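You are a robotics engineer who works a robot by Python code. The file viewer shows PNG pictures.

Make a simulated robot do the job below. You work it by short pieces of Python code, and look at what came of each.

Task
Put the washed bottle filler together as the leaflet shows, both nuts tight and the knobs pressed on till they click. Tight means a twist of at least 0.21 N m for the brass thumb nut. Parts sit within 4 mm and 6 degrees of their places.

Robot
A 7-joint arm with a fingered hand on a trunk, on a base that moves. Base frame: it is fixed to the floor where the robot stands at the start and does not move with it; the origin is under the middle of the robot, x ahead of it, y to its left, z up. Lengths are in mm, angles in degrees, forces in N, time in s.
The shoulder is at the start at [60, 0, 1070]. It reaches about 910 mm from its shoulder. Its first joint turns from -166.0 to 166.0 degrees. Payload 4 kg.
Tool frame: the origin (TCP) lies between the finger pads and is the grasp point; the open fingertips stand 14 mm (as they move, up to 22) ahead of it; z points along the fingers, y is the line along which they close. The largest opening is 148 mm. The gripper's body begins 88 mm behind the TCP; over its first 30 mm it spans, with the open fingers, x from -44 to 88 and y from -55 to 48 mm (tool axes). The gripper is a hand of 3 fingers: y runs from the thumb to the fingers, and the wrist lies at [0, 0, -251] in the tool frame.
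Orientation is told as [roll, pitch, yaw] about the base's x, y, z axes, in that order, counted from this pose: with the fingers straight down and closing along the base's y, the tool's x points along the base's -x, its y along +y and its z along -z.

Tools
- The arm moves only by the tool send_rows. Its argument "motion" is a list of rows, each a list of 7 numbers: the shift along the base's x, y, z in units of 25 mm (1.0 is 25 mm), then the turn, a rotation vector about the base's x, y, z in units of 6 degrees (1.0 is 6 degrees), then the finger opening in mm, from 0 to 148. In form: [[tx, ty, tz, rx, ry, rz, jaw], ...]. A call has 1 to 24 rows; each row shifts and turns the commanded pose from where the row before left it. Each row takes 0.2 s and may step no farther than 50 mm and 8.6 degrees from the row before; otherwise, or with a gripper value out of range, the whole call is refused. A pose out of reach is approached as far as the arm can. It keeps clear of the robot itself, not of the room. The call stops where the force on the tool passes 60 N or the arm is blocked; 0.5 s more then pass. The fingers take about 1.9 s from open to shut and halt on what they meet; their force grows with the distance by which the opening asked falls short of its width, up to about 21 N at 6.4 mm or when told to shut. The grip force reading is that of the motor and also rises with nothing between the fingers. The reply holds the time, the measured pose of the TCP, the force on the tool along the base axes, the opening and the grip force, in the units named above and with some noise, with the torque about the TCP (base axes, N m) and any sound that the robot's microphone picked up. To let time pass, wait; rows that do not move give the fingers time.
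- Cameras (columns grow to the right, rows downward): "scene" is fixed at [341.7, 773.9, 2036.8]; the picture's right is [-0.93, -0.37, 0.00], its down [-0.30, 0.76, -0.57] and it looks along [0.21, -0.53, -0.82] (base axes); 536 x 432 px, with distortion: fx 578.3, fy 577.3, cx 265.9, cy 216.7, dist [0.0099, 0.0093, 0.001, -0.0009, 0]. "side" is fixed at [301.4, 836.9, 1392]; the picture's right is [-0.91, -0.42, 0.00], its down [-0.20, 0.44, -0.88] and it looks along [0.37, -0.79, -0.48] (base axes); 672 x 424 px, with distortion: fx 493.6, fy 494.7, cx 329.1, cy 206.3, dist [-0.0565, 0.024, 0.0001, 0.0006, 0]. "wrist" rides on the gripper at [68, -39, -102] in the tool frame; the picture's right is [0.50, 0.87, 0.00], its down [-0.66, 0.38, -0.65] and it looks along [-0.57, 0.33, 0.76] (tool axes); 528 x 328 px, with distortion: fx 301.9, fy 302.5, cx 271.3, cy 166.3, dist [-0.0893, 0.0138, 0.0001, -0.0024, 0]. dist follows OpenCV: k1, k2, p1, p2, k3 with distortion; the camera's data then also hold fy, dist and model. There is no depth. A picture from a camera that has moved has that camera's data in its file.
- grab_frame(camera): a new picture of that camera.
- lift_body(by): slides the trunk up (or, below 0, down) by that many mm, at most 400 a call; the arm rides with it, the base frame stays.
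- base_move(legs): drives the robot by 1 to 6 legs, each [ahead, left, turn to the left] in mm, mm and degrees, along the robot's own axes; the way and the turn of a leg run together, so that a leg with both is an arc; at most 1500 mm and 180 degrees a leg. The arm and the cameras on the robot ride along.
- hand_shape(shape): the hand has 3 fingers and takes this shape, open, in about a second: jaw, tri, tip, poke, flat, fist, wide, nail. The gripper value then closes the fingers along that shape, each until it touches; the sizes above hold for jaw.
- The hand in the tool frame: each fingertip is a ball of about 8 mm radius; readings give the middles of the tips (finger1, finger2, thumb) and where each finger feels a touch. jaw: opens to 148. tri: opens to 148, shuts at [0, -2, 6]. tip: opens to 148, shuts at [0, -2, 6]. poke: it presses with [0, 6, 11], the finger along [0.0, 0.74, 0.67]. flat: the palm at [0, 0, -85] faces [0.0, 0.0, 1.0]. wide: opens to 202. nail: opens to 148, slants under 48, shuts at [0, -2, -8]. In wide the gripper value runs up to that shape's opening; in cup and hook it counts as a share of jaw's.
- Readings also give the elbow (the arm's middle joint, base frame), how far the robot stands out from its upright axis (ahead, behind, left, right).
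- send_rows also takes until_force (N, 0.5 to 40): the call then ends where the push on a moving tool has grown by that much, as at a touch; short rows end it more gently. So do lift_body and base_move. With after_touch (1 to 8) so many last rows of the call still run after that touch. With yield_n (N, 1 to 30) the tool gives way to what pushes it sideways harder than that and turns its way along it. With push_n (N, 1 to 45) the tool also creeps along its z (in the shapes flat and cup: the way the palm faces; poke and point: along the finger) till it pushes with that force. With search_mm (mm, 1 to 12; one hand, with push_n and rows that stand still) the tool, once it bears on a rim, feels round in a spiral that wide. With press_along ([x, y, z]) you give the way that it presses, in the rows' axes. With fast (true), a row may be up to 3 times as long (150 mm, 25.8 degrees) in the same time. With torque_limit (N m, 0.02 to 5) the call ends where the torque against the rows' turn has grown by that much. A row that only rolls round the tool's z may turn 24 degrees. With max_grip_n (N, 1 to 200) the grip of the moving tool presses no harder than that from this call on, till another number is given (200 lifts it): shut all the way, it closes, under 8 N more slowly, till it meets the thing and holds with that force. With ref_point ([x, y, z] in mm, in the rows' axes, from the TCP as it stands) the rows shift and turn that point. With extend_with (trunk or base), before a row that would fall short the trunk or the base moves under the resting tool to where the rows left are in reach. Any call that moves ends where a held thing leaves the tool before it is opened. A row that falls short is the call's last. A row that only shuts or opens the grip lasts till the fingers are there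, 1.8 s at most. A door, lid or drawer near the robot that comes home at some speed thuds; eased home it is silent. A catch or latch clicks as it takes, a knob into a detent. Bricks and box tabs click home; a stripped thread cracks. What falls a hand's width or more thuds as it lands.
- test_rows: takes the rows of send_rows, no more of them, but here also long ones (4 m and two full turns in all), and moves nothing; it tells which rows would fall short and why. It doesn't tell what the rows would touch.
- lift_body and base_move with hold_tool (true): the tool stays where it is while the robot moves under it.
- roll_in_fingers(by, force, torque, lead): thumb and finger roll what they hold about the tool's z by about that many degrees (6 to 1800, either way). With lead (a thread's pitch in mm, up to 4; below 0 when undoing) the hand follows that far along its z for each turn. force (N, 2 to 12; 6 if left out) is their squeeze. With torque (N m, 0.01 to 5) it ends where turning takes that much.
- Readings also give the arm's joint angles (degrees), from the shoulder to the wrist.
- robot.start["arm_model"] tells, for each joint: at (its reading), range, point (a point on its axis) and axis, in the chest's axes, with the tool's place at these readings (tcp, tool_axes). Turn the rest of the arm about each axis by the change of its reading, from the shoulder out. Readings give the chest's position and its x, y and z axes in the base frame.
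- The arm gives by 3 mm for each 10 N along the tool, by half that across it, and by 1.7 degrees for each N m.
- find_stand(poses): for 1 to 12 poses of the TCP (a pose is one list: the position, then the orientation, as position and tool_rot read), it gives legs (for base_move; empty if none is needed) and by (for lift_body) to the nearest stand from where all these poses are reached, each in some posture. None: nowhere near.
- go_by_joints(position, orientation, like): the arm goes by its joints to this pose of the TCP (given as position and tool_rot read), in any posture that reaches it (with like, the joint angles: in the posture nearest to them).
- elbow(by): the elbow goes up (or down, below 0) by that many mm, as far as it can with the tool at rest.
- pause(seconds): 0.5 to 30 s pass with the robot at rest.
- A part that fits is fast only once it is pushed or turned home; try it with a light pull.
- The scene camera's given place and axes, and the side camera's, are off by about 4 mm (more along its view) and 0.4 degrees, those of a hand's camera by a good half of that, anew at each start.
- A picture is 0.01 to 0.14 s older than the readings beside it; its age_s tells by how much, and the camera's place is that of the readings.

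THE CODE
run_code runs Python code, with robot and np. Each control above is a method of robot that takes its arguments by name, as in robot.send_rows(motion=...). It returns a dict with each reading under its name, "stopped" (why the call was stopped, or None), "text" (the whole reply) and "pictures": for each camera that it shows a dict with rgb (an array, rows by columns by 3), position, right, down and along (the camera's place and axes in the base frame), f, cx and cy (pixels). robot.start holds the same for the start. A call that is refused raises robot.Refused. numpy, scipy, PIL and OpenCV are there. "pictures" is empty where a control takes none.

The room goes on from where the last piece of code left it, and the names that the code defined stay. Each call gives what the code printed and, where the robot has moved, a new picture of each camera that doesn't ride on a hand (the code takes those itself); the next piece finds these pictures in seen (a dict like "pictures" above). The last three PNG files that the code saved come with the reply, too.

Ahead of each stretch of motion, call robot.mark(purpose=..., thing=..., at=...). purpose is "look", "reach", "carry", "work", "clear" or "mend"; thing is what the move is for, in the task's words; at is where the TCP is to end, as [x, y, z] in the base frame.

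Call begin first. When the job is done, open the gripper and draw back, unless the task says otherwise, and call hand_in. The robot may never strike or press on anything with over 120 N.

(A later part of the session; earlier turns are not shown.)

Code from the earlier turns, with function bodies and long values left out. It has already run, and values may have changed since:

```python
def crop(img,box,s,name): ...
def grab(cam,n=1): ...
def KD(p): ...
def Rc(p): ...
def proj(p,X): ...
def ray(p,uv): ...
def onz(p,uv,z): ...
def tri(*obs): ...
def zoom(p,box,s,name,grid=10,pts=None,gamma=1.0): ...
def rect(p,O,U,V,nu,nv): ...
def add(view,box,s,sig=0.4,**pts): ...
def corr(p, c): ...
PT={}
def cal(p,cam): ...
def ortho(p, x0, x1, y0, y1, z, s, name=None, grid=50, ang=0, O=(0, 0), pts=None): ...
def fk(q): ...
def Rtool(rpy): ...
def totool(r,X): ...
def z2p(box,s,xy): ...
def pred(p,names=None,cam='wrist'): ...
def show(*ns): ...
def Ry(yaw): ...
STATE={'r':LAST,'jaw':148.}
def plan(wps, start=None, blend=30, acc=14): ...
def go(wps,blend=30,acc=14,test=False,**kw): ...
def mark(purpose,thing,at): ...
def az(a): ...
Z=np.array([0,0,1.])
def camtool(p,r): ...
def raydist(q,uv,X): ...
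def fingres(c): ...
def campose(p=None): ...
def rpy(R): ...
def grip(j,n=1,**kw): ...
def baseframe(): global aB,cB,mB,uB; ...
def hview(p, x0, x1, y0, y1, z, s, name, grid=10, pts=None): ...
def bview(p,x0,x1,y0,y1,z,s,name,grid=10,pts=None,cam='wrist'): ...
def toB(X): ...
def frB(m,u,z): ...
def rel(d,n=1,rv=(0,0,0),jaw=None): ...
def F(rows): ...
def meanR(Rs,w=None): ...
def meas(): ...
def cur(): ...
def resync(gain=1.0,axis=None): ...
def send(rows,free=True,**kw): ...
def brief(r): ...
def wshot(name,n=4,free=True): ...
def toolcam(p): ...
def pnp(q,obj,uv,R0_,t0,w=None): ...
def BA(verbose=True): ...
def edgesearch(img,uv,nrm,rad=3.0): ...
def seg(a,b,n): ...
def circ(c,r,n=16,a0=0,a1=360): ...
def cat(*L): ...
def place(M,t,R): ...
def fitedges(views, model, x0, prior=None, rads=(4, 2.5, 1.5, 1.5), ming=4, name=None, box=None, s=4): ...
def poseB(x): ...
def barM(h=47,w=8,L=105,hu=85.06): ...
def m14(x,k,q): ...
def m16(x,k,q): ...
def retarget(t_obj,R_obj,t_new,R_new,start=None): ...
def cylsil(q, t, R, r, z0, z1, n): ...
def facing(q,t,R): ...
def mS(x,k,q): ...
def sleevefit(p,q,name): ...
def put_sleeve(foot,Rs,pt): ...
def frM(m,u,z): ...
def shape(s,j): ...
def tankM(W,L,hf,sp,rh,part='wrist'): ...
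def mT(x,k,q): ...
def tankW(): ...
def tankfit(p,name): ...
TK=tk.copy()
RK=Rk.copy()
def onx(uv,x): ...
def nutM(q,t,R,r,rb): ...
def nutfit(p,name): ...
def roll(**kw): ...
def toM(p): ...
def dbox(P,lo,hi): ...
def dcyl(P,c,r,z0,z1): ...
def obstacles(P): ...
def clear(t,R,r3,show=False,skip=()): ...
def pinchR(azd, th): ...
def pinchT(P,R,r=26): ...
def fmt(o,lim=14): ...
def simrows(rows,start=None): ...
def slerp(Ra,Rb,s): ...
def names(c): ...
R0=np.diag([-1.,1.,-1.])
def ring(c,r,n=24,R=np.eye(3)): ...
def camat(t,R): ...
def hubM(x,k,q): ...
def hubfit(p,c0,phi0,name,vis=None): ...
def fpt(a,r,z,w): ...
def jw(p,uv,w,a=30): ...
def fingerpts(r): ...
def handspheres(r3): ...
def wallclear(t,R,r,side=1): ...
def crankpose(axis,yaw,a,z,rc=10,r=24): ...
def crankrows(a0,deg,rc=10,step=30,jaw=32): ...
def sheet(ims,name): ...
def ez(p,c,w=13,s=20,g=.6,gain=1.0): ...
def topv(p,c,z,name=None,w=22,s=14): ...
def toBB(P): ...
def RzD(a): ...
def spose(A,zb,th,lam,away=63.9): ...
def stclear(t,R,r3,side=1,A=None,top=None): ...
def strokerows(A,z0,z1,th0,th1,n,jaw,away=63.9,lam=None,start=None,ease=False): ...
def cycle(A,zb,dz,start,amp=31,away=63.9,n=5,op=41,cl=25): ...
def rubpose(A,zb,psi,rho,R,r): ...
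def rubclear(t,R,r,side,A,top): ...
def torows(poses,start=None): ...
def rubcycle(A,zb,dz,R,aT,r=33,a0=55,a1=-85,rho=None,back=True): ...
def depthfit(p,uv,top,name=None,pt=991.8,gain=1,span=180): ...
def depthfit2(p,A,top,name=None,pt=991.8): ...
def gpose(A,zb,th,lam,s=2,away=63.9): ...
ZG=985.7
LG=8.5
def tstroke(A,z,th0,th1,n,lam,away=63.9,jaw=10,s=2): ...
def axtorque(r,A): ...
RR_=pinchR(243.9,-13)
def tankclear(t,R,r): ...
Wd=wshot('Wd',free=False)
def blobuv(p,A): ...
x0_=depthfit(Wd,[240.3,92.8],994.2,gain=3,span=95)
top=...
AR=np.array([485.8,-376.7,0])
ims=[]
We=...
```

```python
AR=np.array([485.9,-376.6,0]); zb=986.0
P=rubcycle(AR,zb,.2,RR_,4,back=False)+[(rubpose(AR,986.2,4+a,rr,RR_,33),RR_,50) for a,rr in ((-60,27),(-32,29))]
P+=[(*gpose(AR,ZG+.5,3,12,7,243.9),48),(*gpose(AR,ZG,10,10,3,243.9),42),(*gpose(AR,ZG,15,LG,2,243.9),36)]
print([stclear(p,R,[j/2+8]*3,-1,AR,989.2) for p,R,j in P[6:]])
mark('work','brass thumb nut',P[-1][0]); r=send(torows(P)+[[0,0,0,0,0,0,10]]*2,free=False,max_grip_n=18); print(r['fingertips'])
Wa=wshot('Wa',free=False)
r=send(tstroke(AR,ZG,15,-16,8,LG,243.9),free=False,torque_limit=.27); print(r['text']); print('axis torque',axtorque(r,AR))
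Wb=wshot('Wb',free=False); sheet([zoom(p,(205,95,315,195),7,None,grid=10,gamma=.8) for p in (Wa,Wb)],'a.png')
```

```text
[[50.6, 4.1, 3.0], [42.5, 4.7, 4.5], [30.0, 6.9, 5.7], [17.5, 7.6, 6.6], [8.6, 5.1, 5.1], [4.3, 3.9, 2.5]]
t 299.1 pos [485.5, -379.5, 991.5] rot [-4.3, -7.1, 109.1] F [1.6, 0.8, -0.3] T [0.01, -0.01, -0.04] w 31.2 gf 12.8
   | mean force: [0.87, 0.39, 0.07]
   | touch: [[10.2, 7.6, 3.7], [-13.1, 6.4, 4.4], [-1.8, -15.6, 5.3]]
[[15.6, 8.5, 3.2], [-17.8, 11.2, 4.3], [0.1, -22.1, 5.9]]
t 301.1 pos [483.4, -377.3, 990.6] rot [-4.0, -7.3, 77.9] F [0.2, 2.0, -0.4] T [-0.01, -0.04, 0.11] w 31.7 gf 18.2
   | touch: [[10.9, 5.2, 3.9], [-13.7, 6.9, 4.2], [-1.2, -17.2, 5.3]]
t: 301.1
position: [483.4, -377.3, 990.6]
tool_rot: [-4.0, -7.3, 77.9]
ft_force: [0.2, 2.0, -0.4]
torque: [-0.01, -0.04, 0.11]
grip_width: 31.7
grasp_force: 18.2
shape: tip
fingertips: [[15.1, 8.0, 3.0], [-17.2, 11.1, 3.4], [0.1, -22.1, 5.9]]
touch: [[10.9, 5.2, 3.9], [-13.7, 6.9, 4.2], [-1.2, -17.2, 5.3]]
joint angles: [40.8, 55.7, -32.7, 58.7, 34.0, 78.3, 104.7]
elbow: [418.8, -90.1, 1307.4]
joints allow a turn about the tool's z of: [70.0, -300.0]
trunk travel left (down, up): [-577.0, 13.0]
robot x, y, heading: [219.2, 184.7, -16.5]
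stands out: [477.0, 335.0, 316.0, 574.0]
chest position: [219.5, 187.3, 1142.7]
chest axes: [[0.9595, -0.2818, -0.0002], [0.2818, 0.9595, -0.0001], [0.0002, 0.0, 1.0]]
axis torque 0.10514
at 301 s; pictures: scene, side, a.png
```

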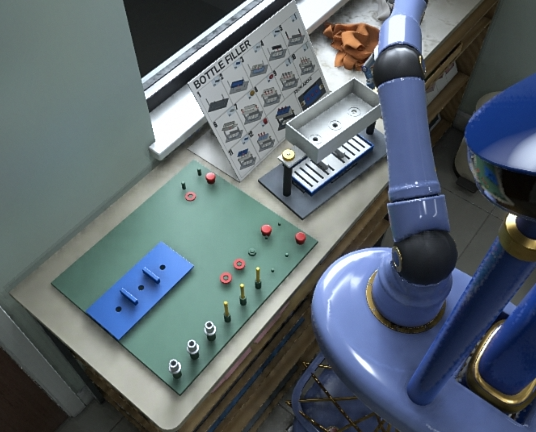

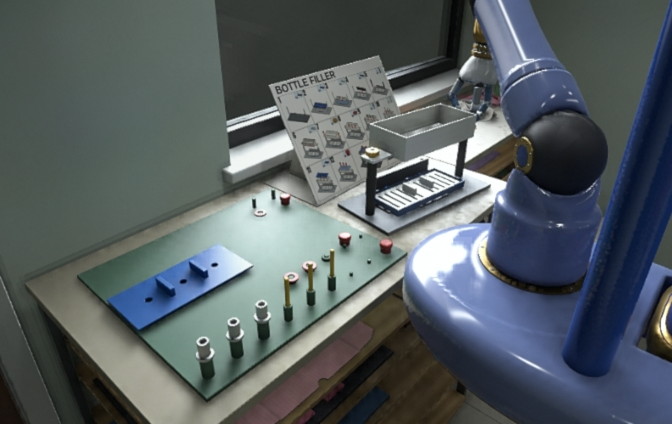

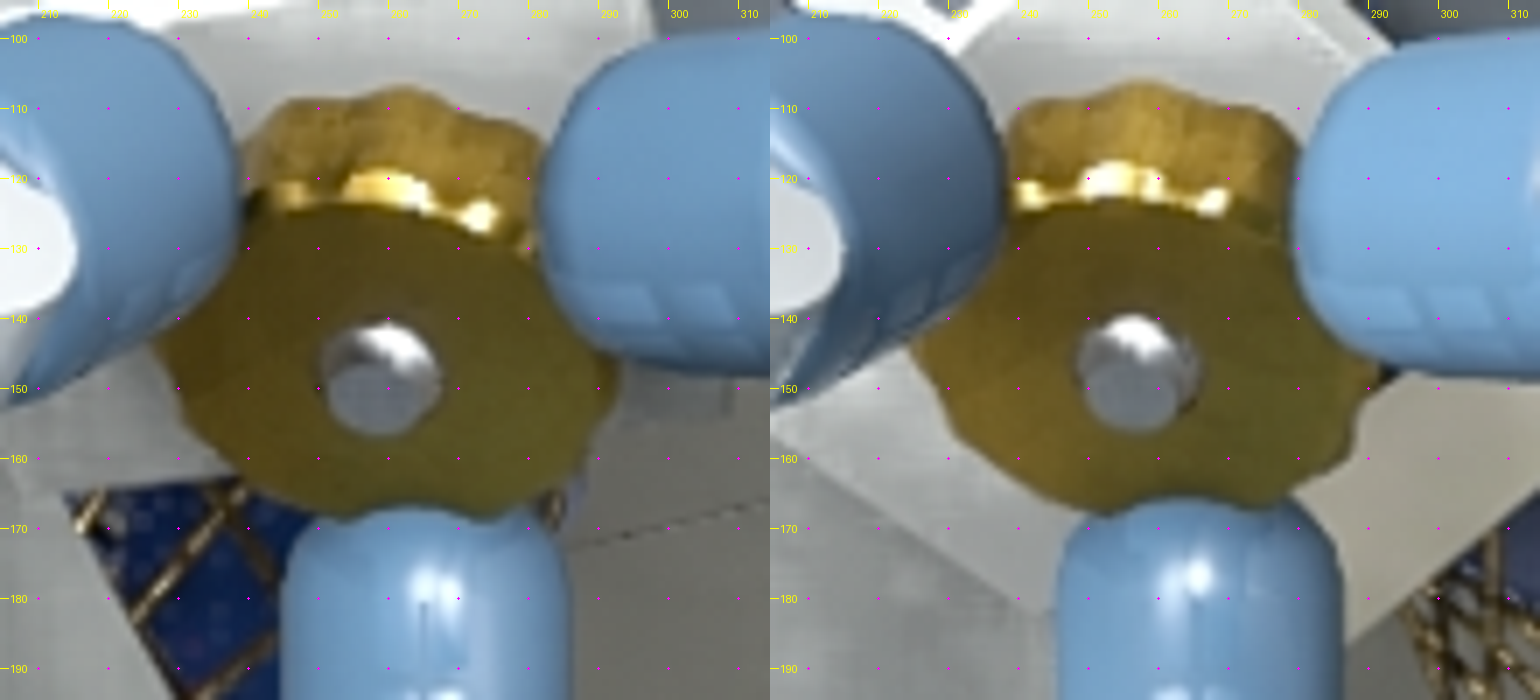

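```python
for it in range(2):
    send([[0,0,0,0,0,0,36]]+tstroke(AR,ZG,-16,15,4,LG,243.9,jaw=36)+[[0,0,0,0,0,0,10]]*2,free=False)
    Wa=wshot('Wa',free=False)
    r=send(tstroke(AR,ZG,15,-17,9,LG,243.9),free=False,torque_limit=.29); tq=axtorque(r,AR); print('axis torque',tq,r['stopped'])
    Wb=wshot('Wb',free=False)
    if r['stopped'] or tq>.27: break
print(r['text']); sheet([zoom(p,(205,95,315,195),7,None,grid=10,gamma=.8) for p in (Wa,Wb)],'a.png')
```

```text
t 304.1 pos [484.1, -379.0, 990.1] rot [-4.0, -7.3, 109.0] F [-2.6, 0.2, 0.4] T [-0.02, 0.01, -0.02] w 31.4 gf 12.5
   | mean force: [-0.75, 0.32, 0.22]
   | touch: [[10.2, 6.6, 4.4], [-13.1, 7.1, 4.3], [-0.6, -16.9, 4.8]]
t 307.2 pos [482.9, -377.7, 990.7] rot [-3.8, -7.3, 77.3] F [-4.7, 2.0, -0.8] T [-0.02, 0.0, 0.23] w 31.8 gf 18.0
   | touch: [[8.9, 6.9, 4.1], [-12.9, 8.7, 3.4], [0.1, -17.0, 3.6]]
axis torque 0.21883000000000016 None
t 310.4 pos [483.6, -378.1, 992.2] rot [-4.1, -7.4, 108.9] F [-1.1, -0.6, 0.0] T [-0.01, 0.0, 0.0] w 32.1 gf 12.5
   | mean force: [-0.63, 0.4, -0.05]
   | touch: [[10.7, 5.3, 3.6], [-12.7, 7.2, 4.8], [-0.4, -16.3, 5.6]]
t 313.7 pos [482.5, -377.5, 995.7] rot [-4.2, -7.4, 77.4] F [-1.9, 2.8, 8.3] T [-0.01, -0.07, 0.21] w 30.0 gf 17.7
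   | touch: [[13.0, 2.7, 6.9], [-11.3, 7.0, 11.9], [-1.4, -16.5, 10.7]]
axis torque 0.19877000000000009 None
t: 313.7
position: [482.5, -377.5, 995.7]
tool_rot: [-4.2, -7.4, 77.4]
ft_force: [-1.9, 2.8, 8.3]
torque: [-0.01, -0.07, 0.21]
grip_width: 30.0
grasp_force: 17.7
shape: tip
fingertips: [[15.9, 2.8, 2.1], [-12.4, 12.6, 2.9], [-0.4, -17.0, 3.4]]
touch: [[13.0, 2.7, 6.9], [-11.3, 7.0, 11.9], [-1.4, -16.5, 10.7]]
joint angles: [41.3, 55.2, -31.8, 58.4, 33.3, 78.7, 105.6]
elbow: [418.9, -89.1, 1306.7]
joints allow a turn about the tool's z of: [70.0, -310.0]
trunk travel left (down, up): [-577.0, 13.0]
robot x, y, heading: [219.3, 184.7, -16.5]
stands out: [474.0, 335.0, 317.0, 575.0]
chest position: [218.3, 186.8, 1140.4]
chest axes: [[0.9595, -0.2818, 0.0007], [0.2818, 0.9595, -0.0005], [-0.0005, 0.0007, 1.0]]
at 314 s; pictures: scene, side, a.png
```

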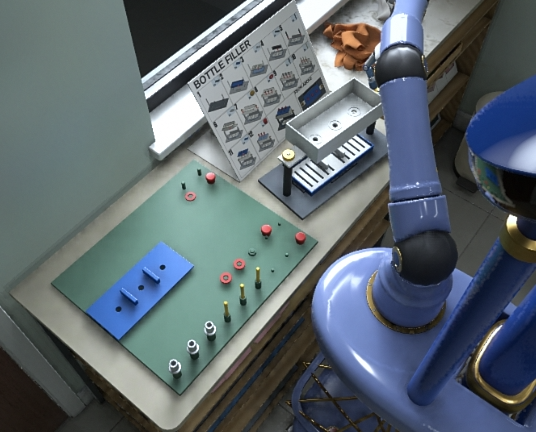

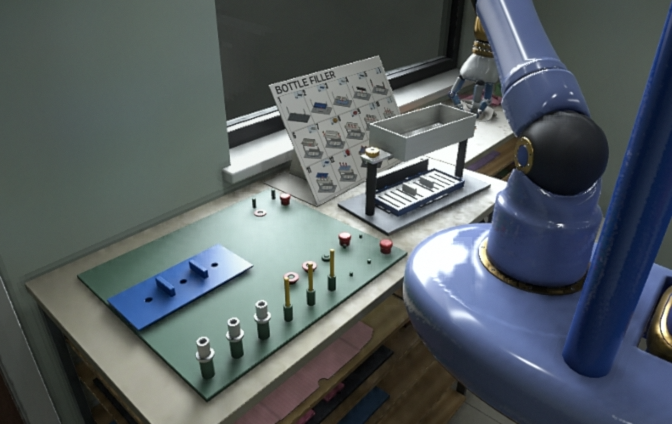

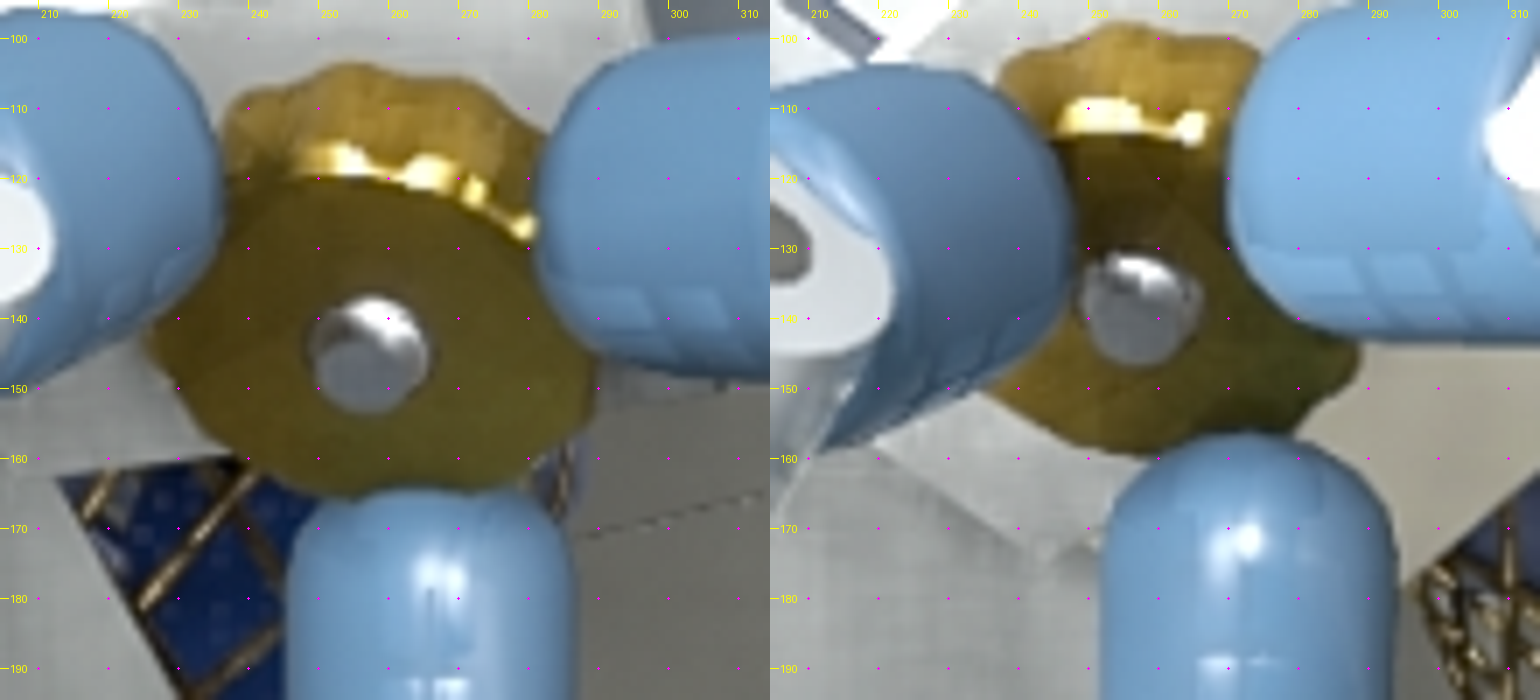

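```python
ZG2=ZG-2.3; print([stclear(*gpose(AR,ZG2,th,7.5,1.5,243.9),r3,-1) for th in (14,-15) for r3 in ([18.5,21.5,21.5],[25]*3)])
mark('mend','brass thumb nut',gpose(AR,ZG2,14,7.5,1.5,243.9)[0])
P=[(cur()[0],cur()[1],36)]+[(*gpose(AR,z,th,7.5,1.5,243.9),37) for th,z in ((-9,ZG-.5),(-1,ZG-1.3),(7,ZG2),(14,ZG2))]
r=send(torows(P),free=False); print(r['text'])
r=grip(10,2); Wa=wshot('Wa',free=False); zoom(Wa,(205,95,315,195),7,'a.png',grid=10,gamma=.8); print(campose(Wa)[0])
```

```text
[[5.1, 0.5], [3.9, 1.4], [4.5, 0.4], [3.2, 1.2]]
t 316.5 pos [484.9, -378.0, 989.2] rot [-3.5, -6.6, 107.9] F [0.4, -0.2, -1.2] T [-0.01, 0.01, 0.01] w 35.8 gf 0.1
t: 316.5
position: [484.9, -378.0, 989.2]
tool_rot: [-3.5, -6.6, 107.9]
ft_force: [0.4, -0.2, -1.2]
torque: [-0.01, 0.01, 0.01]
grip_width: 35.8
grasp_force: 0.1
shape: tip
fingertips: [[22.6, 13.3, 5.4], [-22.8, 13.0, 5.8], [0.5, -27.0, 6.5]]
joint angles: [42.4, 57.0, -27.5, 54.0, 26.3, 80.6, 80.1]
elbow: [416.4, -94.2, 1297.0]
joints allow a turn about the tool's z of: [100.0, -280.0]
trunk travel left (down, up): [-576.0, 14.0]
robot x, y, heading: [219.3, 184.6, -16.5]
stands out: [515.0, 335.0, 316.0, 553.0]
chest position: [219.2, 187.4, 1142.2]
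chest axes: [[0.9595, -0.2818, 0.0], [0.2818, 0.9595, 0.0001], [0.0, -0.0001, 1.0]]
t 317.8 pos [485.3, -378.0, 989.3] rot [-3.4, -6.3, 107.5] F [1.3, 0.7, -0.9] T [-0.21, 0.05, -0.13] w 28.6 gf 17.6
   | mean force: [0.96, 0.03, 0.16]
   | touch: [[18.4, 6.0, 14.3], [-13.1, 7.5, 5.1], [-0.7, -16.1, 5.2]]
   tips [[17.5, 10.4, 5.6], [-17.2, 10.3, 4.6], [-0.4, -20.4, 5.0]]
[ 485.06976867 -377.59236668  989.1551299 ]
at 318 s; pictures: scene, side, a.png
```

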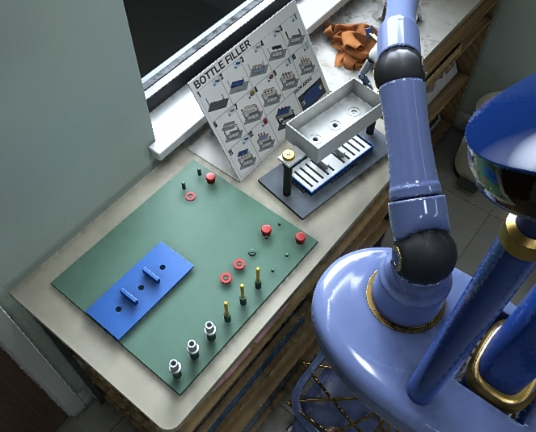

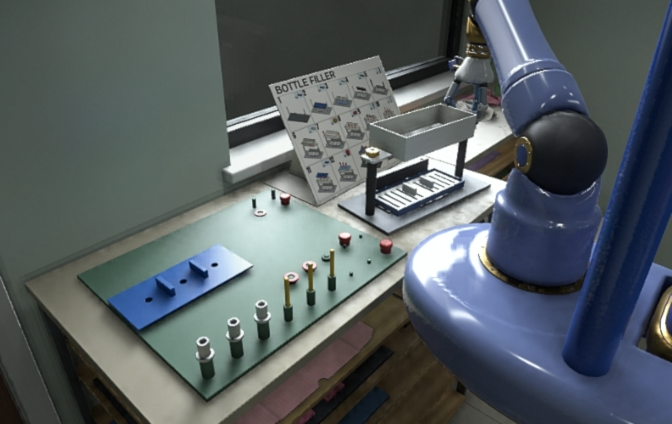

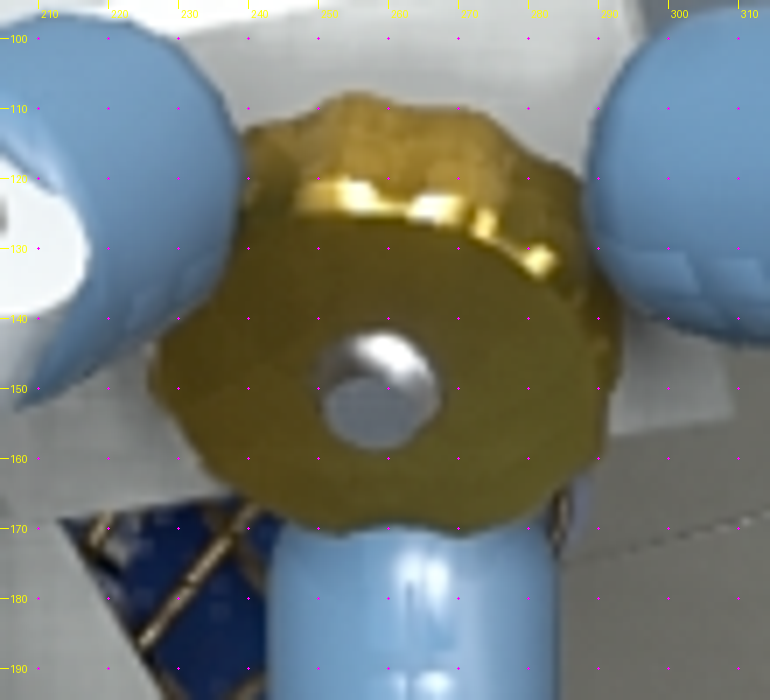

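```python
ZG3=ZG2+1.0; print([stclear(*gpose(AR,ZG3,th,4.5,1.0,243.9),r3,-1) for th in (12,-13) for r3 in ([19.5,21,21],[24.5]*3)])
P=[(cur()[0],cur()[1],34),(*gpose(AR,ZG3,12,4.5,1.0,243.9),34)]
r=send(torows(P)+[[0,0,0,0,0,0,10]]*3,free=False); print(r['text'])
Wa=wshot('Wa',free=False)
ok=all(t_ is not None and not isinstance(t_,str) and t_[2]<9 for t_ in r['touch']) if isinstance(r.get('touch'),list) else False
print(r.get('touch'),ok); zoom(Wa,(205,95,315,195),7,'a.png',grid=10,gamma=.8)
```

```text
[[4.0, 1.7], [2.8, 1.9], [3.4, 1.7], [2.1, 1.8]]
t 319.7 pos [486.8, -377.4, 989.3] rot [-2.0, -4.0, 105.7] F [-1.6, 1.1, -0.4] T [-0.01, -0.01, -0.01] w 28.1 gf 12.3
   | mean force: [-0.92, 0.44, 0.17]
   | touch: [[12.3, 6.7, 5.8], [-12.4, 7.5, 5.2], [-0.6, -16.0, 4.8]]
t: 319.7
position: [486.8, -377.4, 989.3]
tool_rot: [-2.0, -4.0, 105.7]
ft_force: [-1.6, 1.1, -0.4]
mean force: [-0.92, 0.44, 0.17]
torque: [-0.01, -0.01, -0.01]
grip_width: 28.1
grasp_force: 12.3
shape: tip
fingertips: [[15.9, 9.0, 4.6], [-17.0, 10.5, 5.2], [-0.4, -20.4, 5.0]]
touch: [[12.3, 6.7, 5.8], [-12.4, 7.5, 5.2], [-0.6, -16.0, 4.8]]
joint angles: [40.1, 54.6, -28.7, 59.2, 25.8, 75.8, 81.7]
elbow: [424.4, -82.9, 1306.8]
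joints allow a turn about the tool's z of: [100.0, -280.0]
trunk travel left (down, up): [-576.0, 14.0]
robot x, y, heading: [219.3, 184.7, -16.5]
stands out: [513.0, 335.0, 316.0, 538.0]
chest position: [219.2, 187.4, 1142.2]
chest axes: [[0.9595, -0.2818, 0.0], [0.2818, 0.9595, 0.0001], [0.0, -0.0001, 1.0]]
[[12.3, 6.7, 5.8], [-12.4, 7.5, 5.2], [-0.6, -16.0, 4.8]] True
at 320 s; pictures: scene, side, a.png
```

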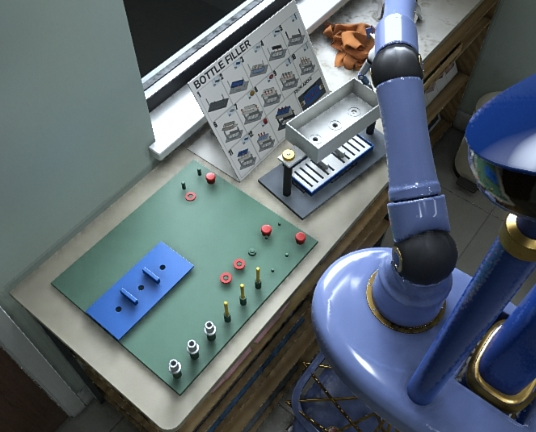

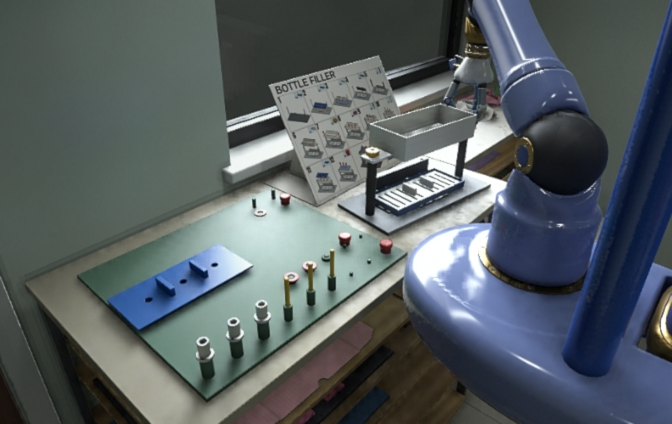

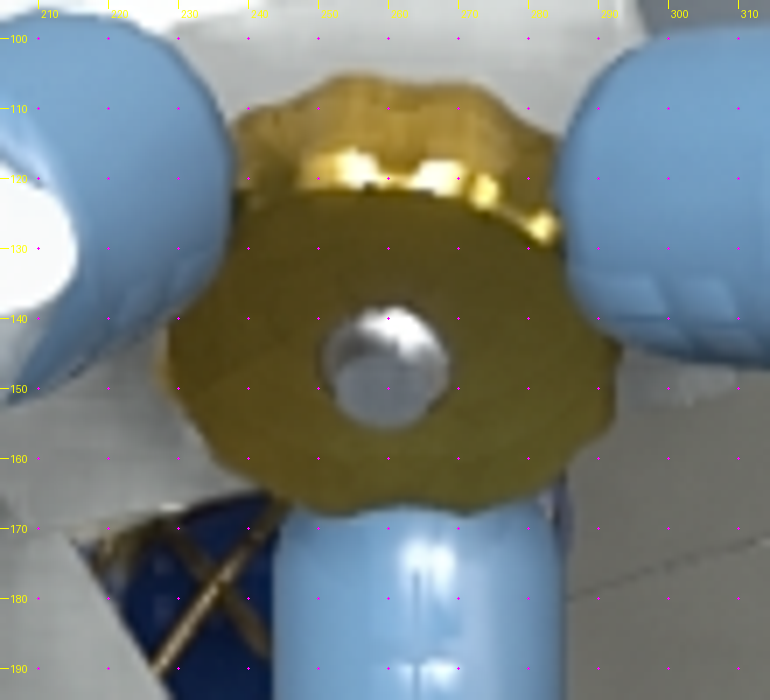

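```python
mark('work','brass thumb nut',gpose(AR,ZG3,-13,4.5,1.0,243.9)[0])
r=send(tstroke(AR,ZG3-.3,12,-14,8,4.5,243.9,s=1.0),free=False,torque_limit=.29); print(r['text']); print('axis torque',axtorque(r,AR))
Wb=wshot('Wb',free=False); sheet([zoom(p,(205,95,315,195),7,None,grid=10,gamma=.8) for p in (Wa,Wb)],'a.png')
```

```text
t 322.9 pos [486.8, -376.9, 989.0] rot [-2.1, -3.8, 82.8] F [-0.1, -0.7, -0.1] T [0.0, 0.02, 0.27] w 28.6 gf 18.7
   | touch: [[10.8, 7.9, 5.2], [-12.1, 8.7, 4.6], [1.1, -16.1, 3.8]]
   | stopped in row 8: the torque grew by the amount asked; the commanded pose is now the measured one
t: 322.9
position: [486.8, -376.9, 989.0]
tool_rot: [-2.1, -3.8, 82.8]
ft_force: [-0.1, -0.7, -0.1]
torque: [0.0, 0.02, 0.27]
grip_width: 28.6
grasp_force: 18.7
shape: tip
fingertips: [[16.1, 10.0, 5.8], [-16.4, 11.1, 5.0], [-0.4, -20.4, 5.0]]
touch: [[10.8, 7.9, 5.2], [-12.1, 8.7, 4.6], [1.1, -16.1, 3.8]]
joint angles: [38.3, 53.9, -32.4, 62.1, 30.2, 74.1, 101.5]
elbow: [428.2, -78.3, 1314.9]
joints allow a turn about the tool's z of: [80.0, -310.0]
trunk travel left (down, up): [-577.0, 13.0]
robot x, y, heading: [219.3, 184.6, -16.5]
stands out: [483.0, 335.0, 316.0, 561.0]
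chest position: [219.3, 187.4, 1142.2]
chest axes: [[0.9595, -0.2819, -0.0001], [0.2819, 0.9595, 0.0001], [0.0001, -0.0001, 1.0]]
stopped in row 8: the torque grew by the amount asked; the commanded pose is now the measured one
axis torque 0.26934
at 323 s; pictures: scene, side, a.png
```

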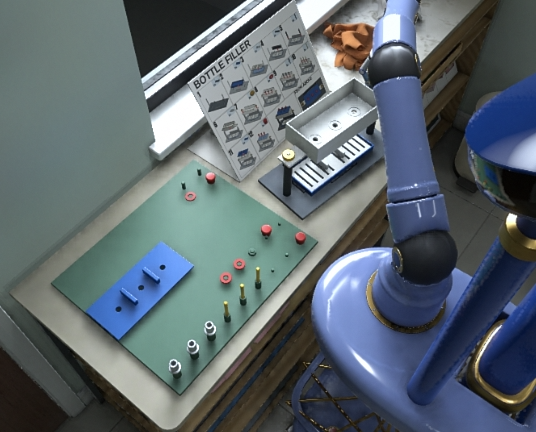

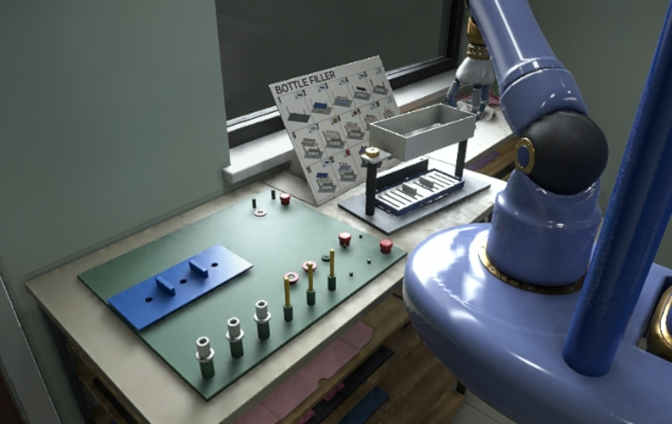

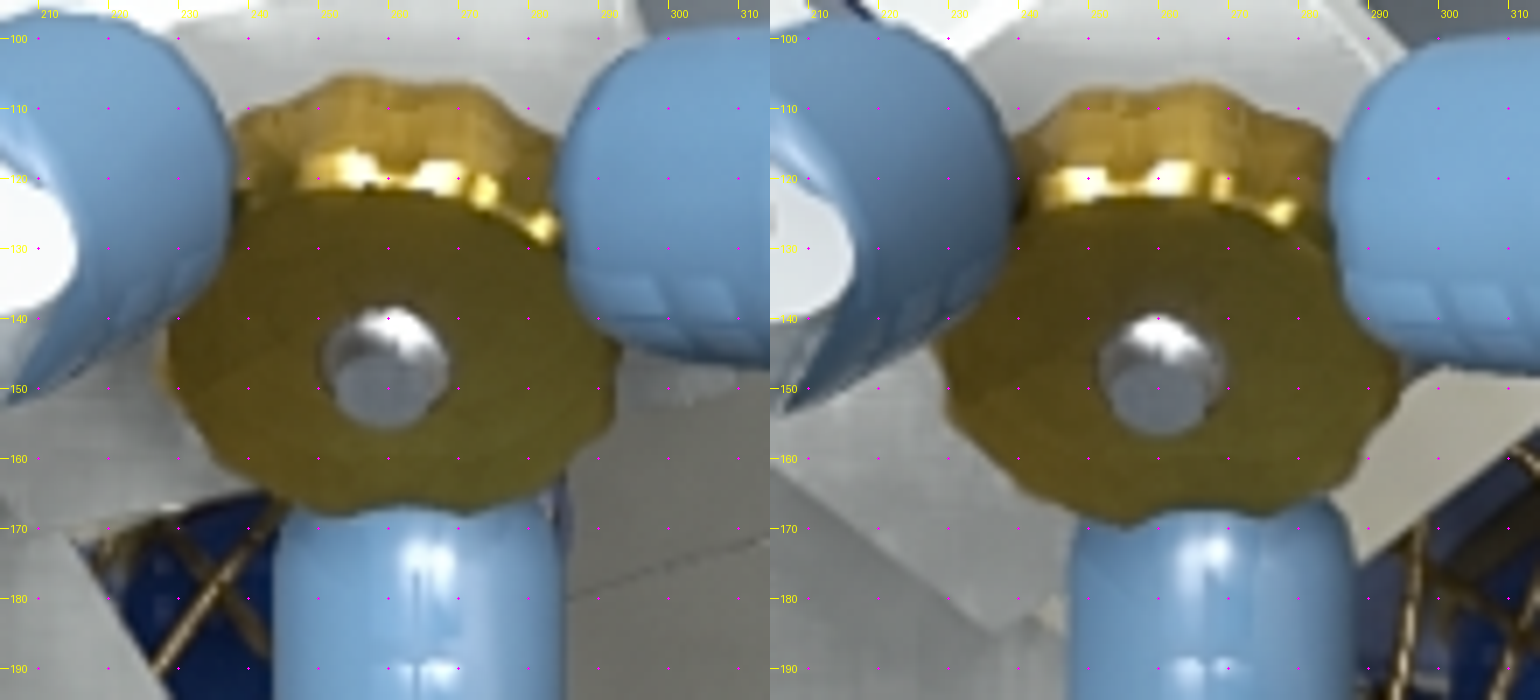

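```python
pa,Ra=cur(); rA=PT['ringA'].copy(); hov=np.r_[rA[:2],876]
mark('clear','brass thumb nut',pa+60*Z)
rows=[[0,0,0,0,0,0,35]]; STATE['jaw']=35
wps=[(pa+30*Z-2*uB,RzD(8)@Ra,35,16),(pa+76*Z,-262,35,35),(np.array([630,-60,1066]),-215,24,47),(np.r_[rA[:2]+[-3,-15],985],-206,24,47),(hov,-206,24,32)]
rows+=plan(wps,blend=[8,25,70,50]); print(len(rows),[tankclear(p,R,j/2+8) for p,R,j in simrows(rows)])
mark('reach','red ring',hov); r=send(rows); print(r['joint angles'],r['fingertips'])
W70=wshot('W70'); c70=cal(W70,'wrist'); zoom(c70,(205,55,325,165),8,'a.png',grid=10,gamma=.8,pts=proj(c70,np.r_[ring(rA,6.5,8),ring(rA,13.8,12)]))
```

```text
21 [1.2, 5.1, 11.2, 23.0, 27.4, 27.1, 27.2, 27.2, 27.3, 27.4, 27.1, 48.0, 79.1, 114.6, 150.5, 189.0, 207.9, 215.7, 219.9, 223.4, 225.0]
t 328.2 pos [656.3, 156.3, 875.6] rot [-0.1, 0.1, 153.5] F [0.7, -0.5, -0.2] T [-0.01, -0.03, -0.03] w 24.8 gf 0.1
   track err [-0.8  0.5 -0.2] [-0.08  0.09 -0.47]
[-22.0, 32.7, -9.0, 123.0, 11.7, 24.9, 103.8] [[18.0, 10.1, 5.8], [-17.3, 10.2, 6.2], [-0.8, -19.8, 6.5]]
at 328 s; pictures: scene, side, a.png
```

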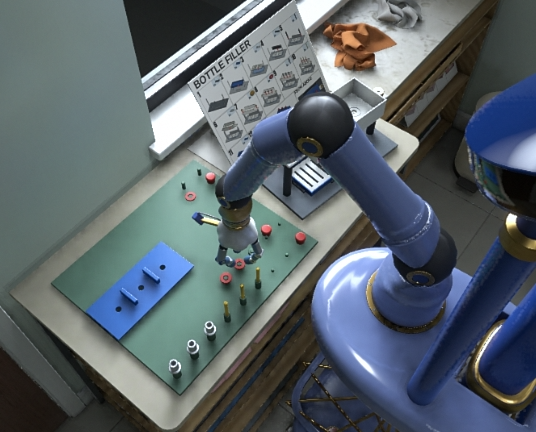

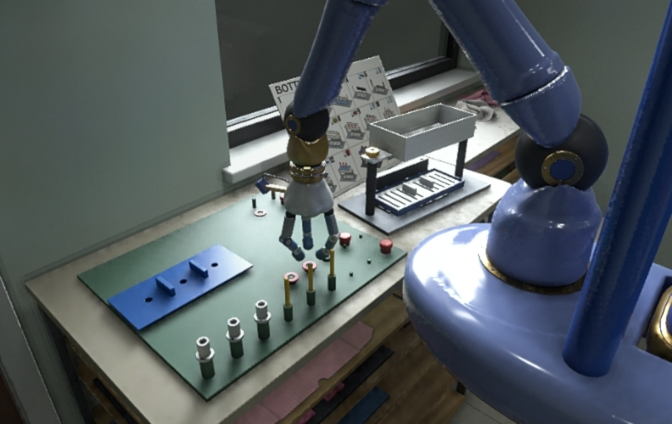

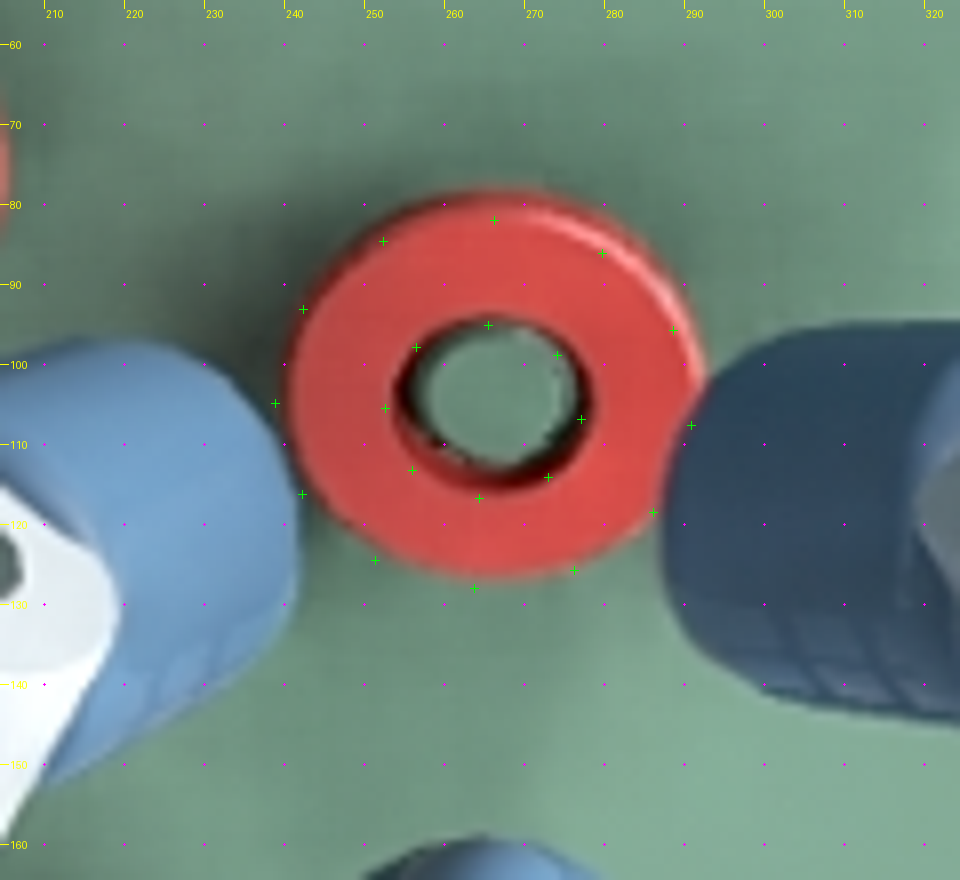

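```python
def ringfit(p,uv,z,name=None,fixz=True,outer=(-110,110),prior=None):
    q=cal(p,'wrist'); q['rgbf']=p['rgbf']; c0=onz(q,uv,z); c=q['position']-c0; a=np.degrees(np.arctan2(c[1],c[0]))
    def M(x,k,q): return cat(circ((x[0],x[1],z),x[2],28),circ((x[0],x[1],z-.4),x[3],14,a+180-35,a+180+35))
    x=fitedges([q],M,[c0[0],c0[1],6.5,13.7],prior=[3,3,.5,.5],rads=(2.5,1.5,1.2),name=name); return np.array([x[0],x[1],z])
rA=ringfit(W70,[266.1,105],840.1,'a.png'); d=np.r_[rA[:2],855]-campose(W70)[0]; print(rA,d)
pa,Ra=cur(); mark('reach','red ring',pa+d-2*Z)
r=send(plan([(pa+d,None,24,12)],acc=9)+rel([0,0,-8],6),until_force=1.5); print(r['text'])
W71=wshot('W71',free=False); zoom(W71,(205,75,325,185),8,'b.png',grid=10,gamma=.8)
```

```text
fit [657.09 154.01   6.65  13.68] sd [0.06 0.06 0.04 0.09] n 42 med 0.06 out 0
[657.08954347 154.01231272 840.1       ] [  1.23153195  -0.99319814 -20.87175322]
t 331.7 pos [657.5, 155.7, 846.6] rot [-0.1, 0.1, 153.5] F [-0.9, 0.7, 2.5] T [0.01, -0.03, -0.01] w 24.7 gf 0.0
   | touch: [[11.5, 6.2, 8.2], [-11.8, 7.2, 8.0], [-0.5, -12.9, 8.0]]
   | stopped in row 9: the force on the tool changed by as much as was asked; the commanded pose now lies on the row's line, as far along as the tool got
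t: 331.7
position: [657.5, 155.7, 846.6]
tool_rot: [-0.1, 0.1, 153.5]
ft_force: [-0.9, 0.7, 2.5]
torque: [0.01, -0.03, -0.01]
grip_width: 24.7
grasp_force: 0.0
shape: tip
fingertips: [[18.0, 10.1, 5.8], [-18.5, 9.7, 6.0], [-0.8, -19.8, 6.5]]
touch: [[11.5, 6.2, 8.2], [-11.8, 7.2, 8.0], [-0.5, -12.9, 8.0]]
joint angles: [-20.7, 37.4, -7.5, 122.3, 13.0, 20.9, 102.6]
elbow: [510.2, 183.0, 1387.4]
joints allow a turn about the tool's z of: [120.0, -350.0]
trunk travel left (down, up): [-577.0, 13.0]
robot x, y, heading: [219.3, 184.6, -16.5]
stands out: [530.0, 335.0, 316.0, 310.0]
chest position: [219.2, 187.6, 1142.2]
chest axes: [[0.9595, -0.2818, 0.0], [0.2818, 0.9595, -0.0001], [0.0, 0.0001, 1.0]]
stopped in row 9: the force on the tool changed by as much as was asked; the commanded pose now lies on the row's line, as far along as the tool got
at 332 s; pictures: scene, side, a.png, b.png
```

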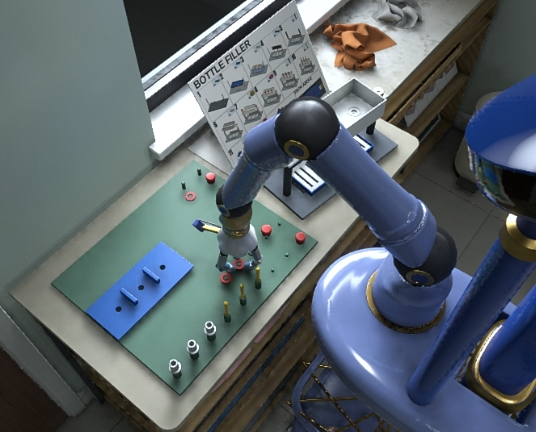

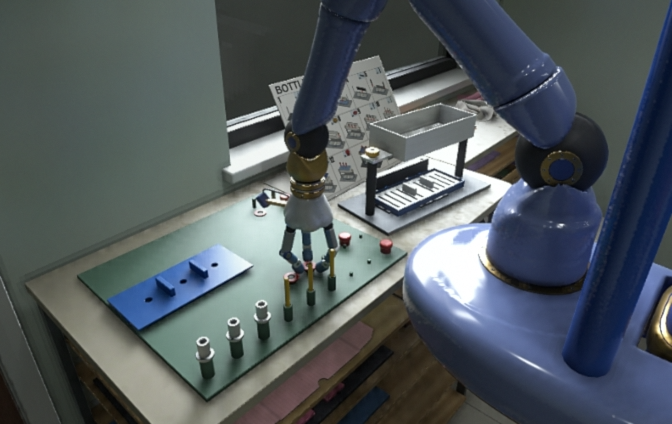

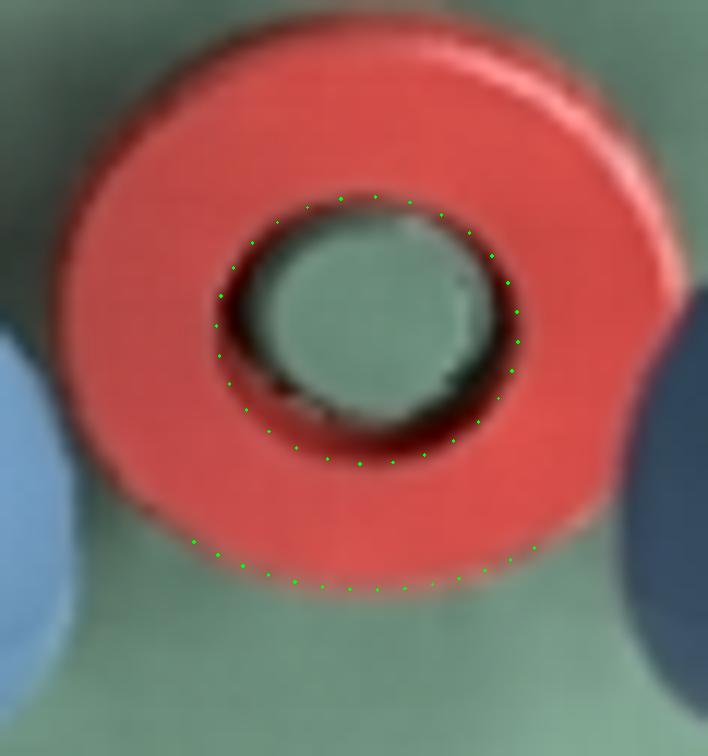

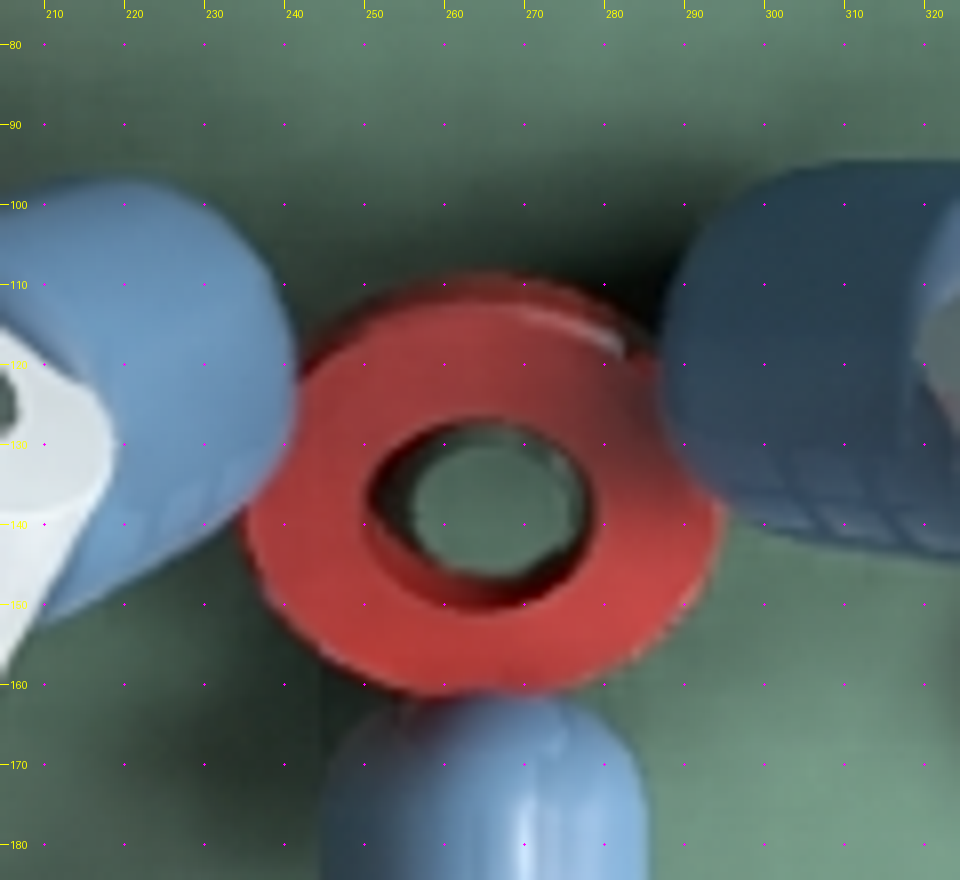

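```python
r=send(rel([0,0,5.4],2)+[[0,0,0,0,0,0,4]]*3,free=False,max_grip_n=3); print(r['text'])
Wa=wshot('Wa',free=False)
r=send(rel([0,0,3],1)+rel([0,0,7],2),free=False); print(r['touch'],r['fingertips'],r['grasp_force'])
Wb=wshot('Wb',free=False); sheet([zoom(p,(215,85,315,175),7,None,grid=10,gamma=.8) for p in (Wa,Wb)],'a.png')
```

```text
t 333.7 pos [656.5, 155.1, 851.8] rot [-0.1, 0.1, 153.6] F [-0.4, 0.4, 0.9] T [-0.02, 0.01, -0.02] w 13.7 gf 2.6
   | mean force: [-0.4, 0.08, 0.56]
   | touch: [[12.7, 3.9, 14.2], [-10.7, 8.5, 14.4], [-2.2, -13.2, 14.3]]
t: 333.7
position: [656.5, 155.1, 851.8]
tool_rot: [-0.1, 0.1, 153.6]
ft_force: [-0.4, 0.4, 0.9]
mean force: [-0.4, 0.08, 0.56]
torque: [-0.02, 0.01, -0.02]
grip_width: 13.7
grasp_force: 2.6
shape: tip
fingertips: [[13.5, 7.0, 5.9], [-13.8, 7.2, 6.3], [0.4, -13.7, 4.9]]
touch: [[12.7, 3.9, 14.2], [-10.7, 8.5, 14.4], [-2.2, -13.2, 14.3]]
joint angles: [-20.9, 36.5, -7.8, 122.6, 12.9, 21.5, 102.7]
elbow: [504.4, 182.4, 1393.1]
joints allow a turn about the tool's z of: [120.0, -350.0]
trunk travel left (down, up): [-577.0, 13.0]
robot x, y, heading: [219.3, 184.6, -16.5]
stands out: [529.0, 335.0, 317.0, 310.0]
chest position: [219.2, 187.6, 1142.2]
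chest axes: [[0.9595, -0.2818, -0.0001], [0.2818, 0.9595, -0.0001], [0.0001, 0.0001, 1.0]]
t 334.8 pos [656.5, 153.2, 863.1] rot [-0.1, 0.1, 153.5] F [-0.6, 0.5, -0.3] T [0.04, -0.03, -0.03] w 13.7 gf 3.0
   | touch: [[13.0, 4.6, 14.1], [-10.2, 8.8, 14.6], [-2.4, -14.5, 14.2]]
[[13.0, 4.6, 14.1], [-10.2, 8.8, 14.6], [-2.4, -14.5, 14.2]] [[13.5, 7.0, 5.9], [-13.8, 7.2, 6.3], [0.4, -13.7, 4.9]] 3.0
at 335 s; pictures: scene, side, a.png
```

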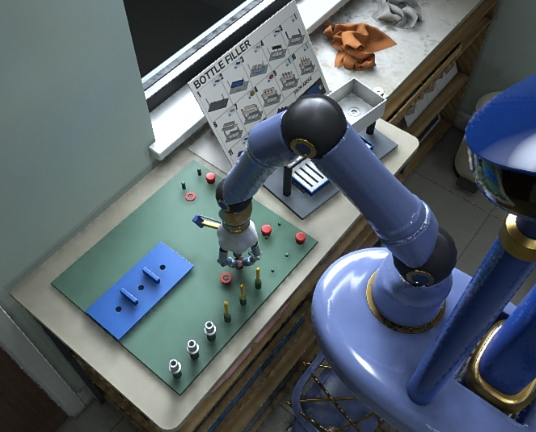

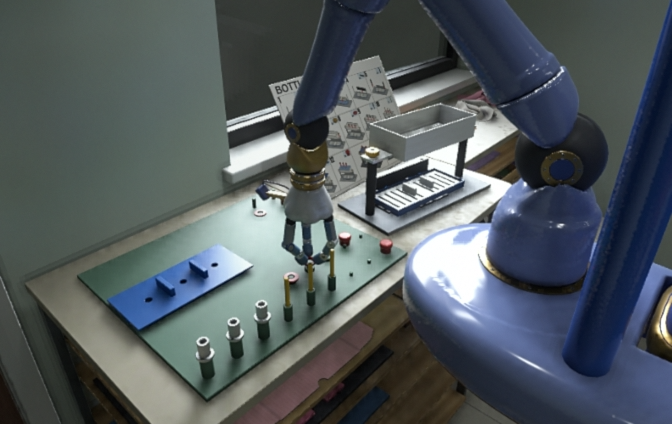

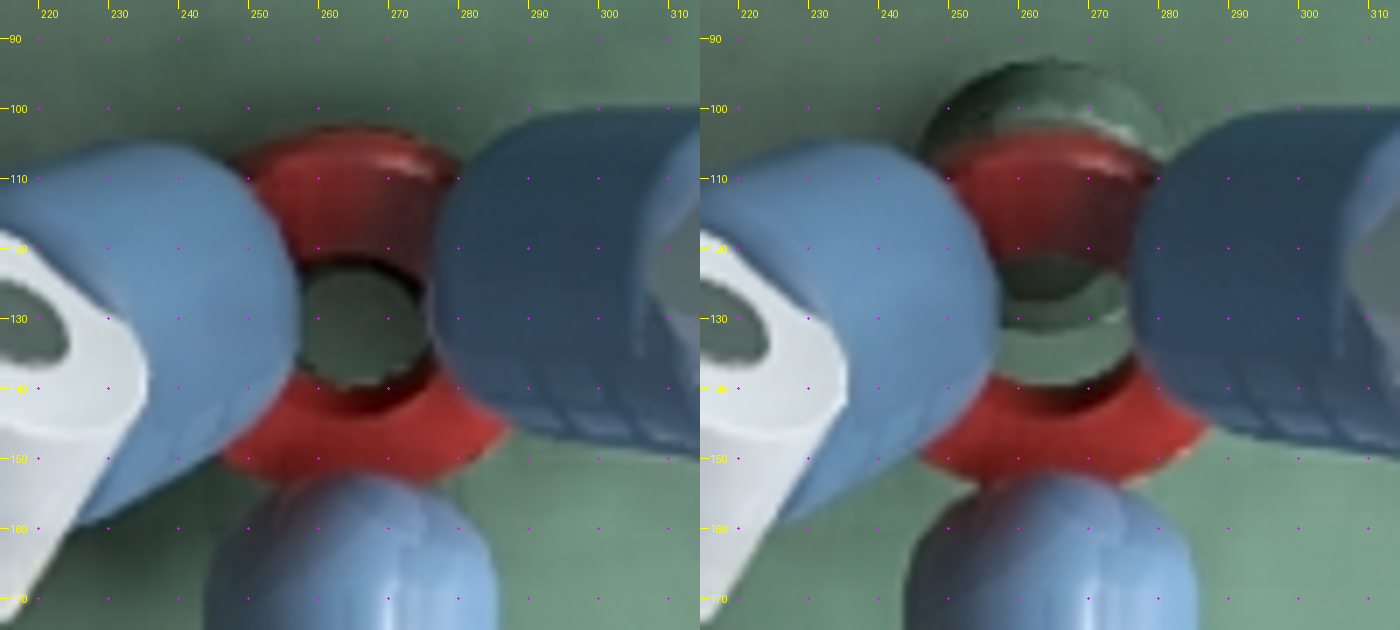

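```python
print(TK if 'TK' in globals() else None, rpy(RK@R0) if 'RK' in globals() else None)
def hole(k,z=974.2): p=frB(-.5,-.5+69.84*k,0); p[2]=z; return p
resync(.4); pa,Ra=cur(); hov=hole(-1,1030)
wps=[(pa+60*Z,None,None,25),(np.array([622,-10,1062]),None,None,42),(hole(-1,1066)+np.array([5,15,0]),-206.08,None,42),(hov,-206.08,None,22)]
rows=plan(wps,blend=[40,70,30],acc=11); print(len(rows),[tankclear(p,R,15) for p,R,j in simrows(rows)])
mark('carry','red ring',hov); r=send(rows); print(r['touch'])
W72=wshot('W72'); c72=cal(W72,'wrist'); zoom(c72,(205,45,325,165),8,'a.png',grid=10,gamma=1.3,pts=proj(c72,np.r_[ring(hole(-1),6.8,8),ring(hole(-1)+2*Z,16,12)]))
zoom(c72,(0,0,528,328),2.5,'b.png',grid=0)
```

```text
[ 556.17974167 -231.97033145 1022.96795358] [ -0.03991969  -0.56958176 -25.7133042 ]
18 [224.2, 224.2, 218.5, 200.3, 174.0, 152.1, 126.2, 98.8, 69.5, 38.7, 25.0, 25.6, 26.2, 26.8, 27.2, 17.0, -0.2, -8.5]
t 338.8 pos [524.8, -291.7, 1029.7] rot [-0.1, 0.1, 153.6] F [0.1, 0.0, -0.2] T [-0.01, 0.05, -0.01] w 13.7 gf 2.7
   | touch: [[11.9, 6.4, 14.2], [-11.2, 5.4, 14.1], [0.1, -14.1, 14.1]]
   track err [-0.4  2.  -0.1] [-0.15  0.11 -0.34]
[[11.9, 6.4, 14.2], [-11.2, 5.4, 14.1], [0.1, -14.1, 14.1]]
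at 339 s; pictures: scene, side, a.png, b.png
```

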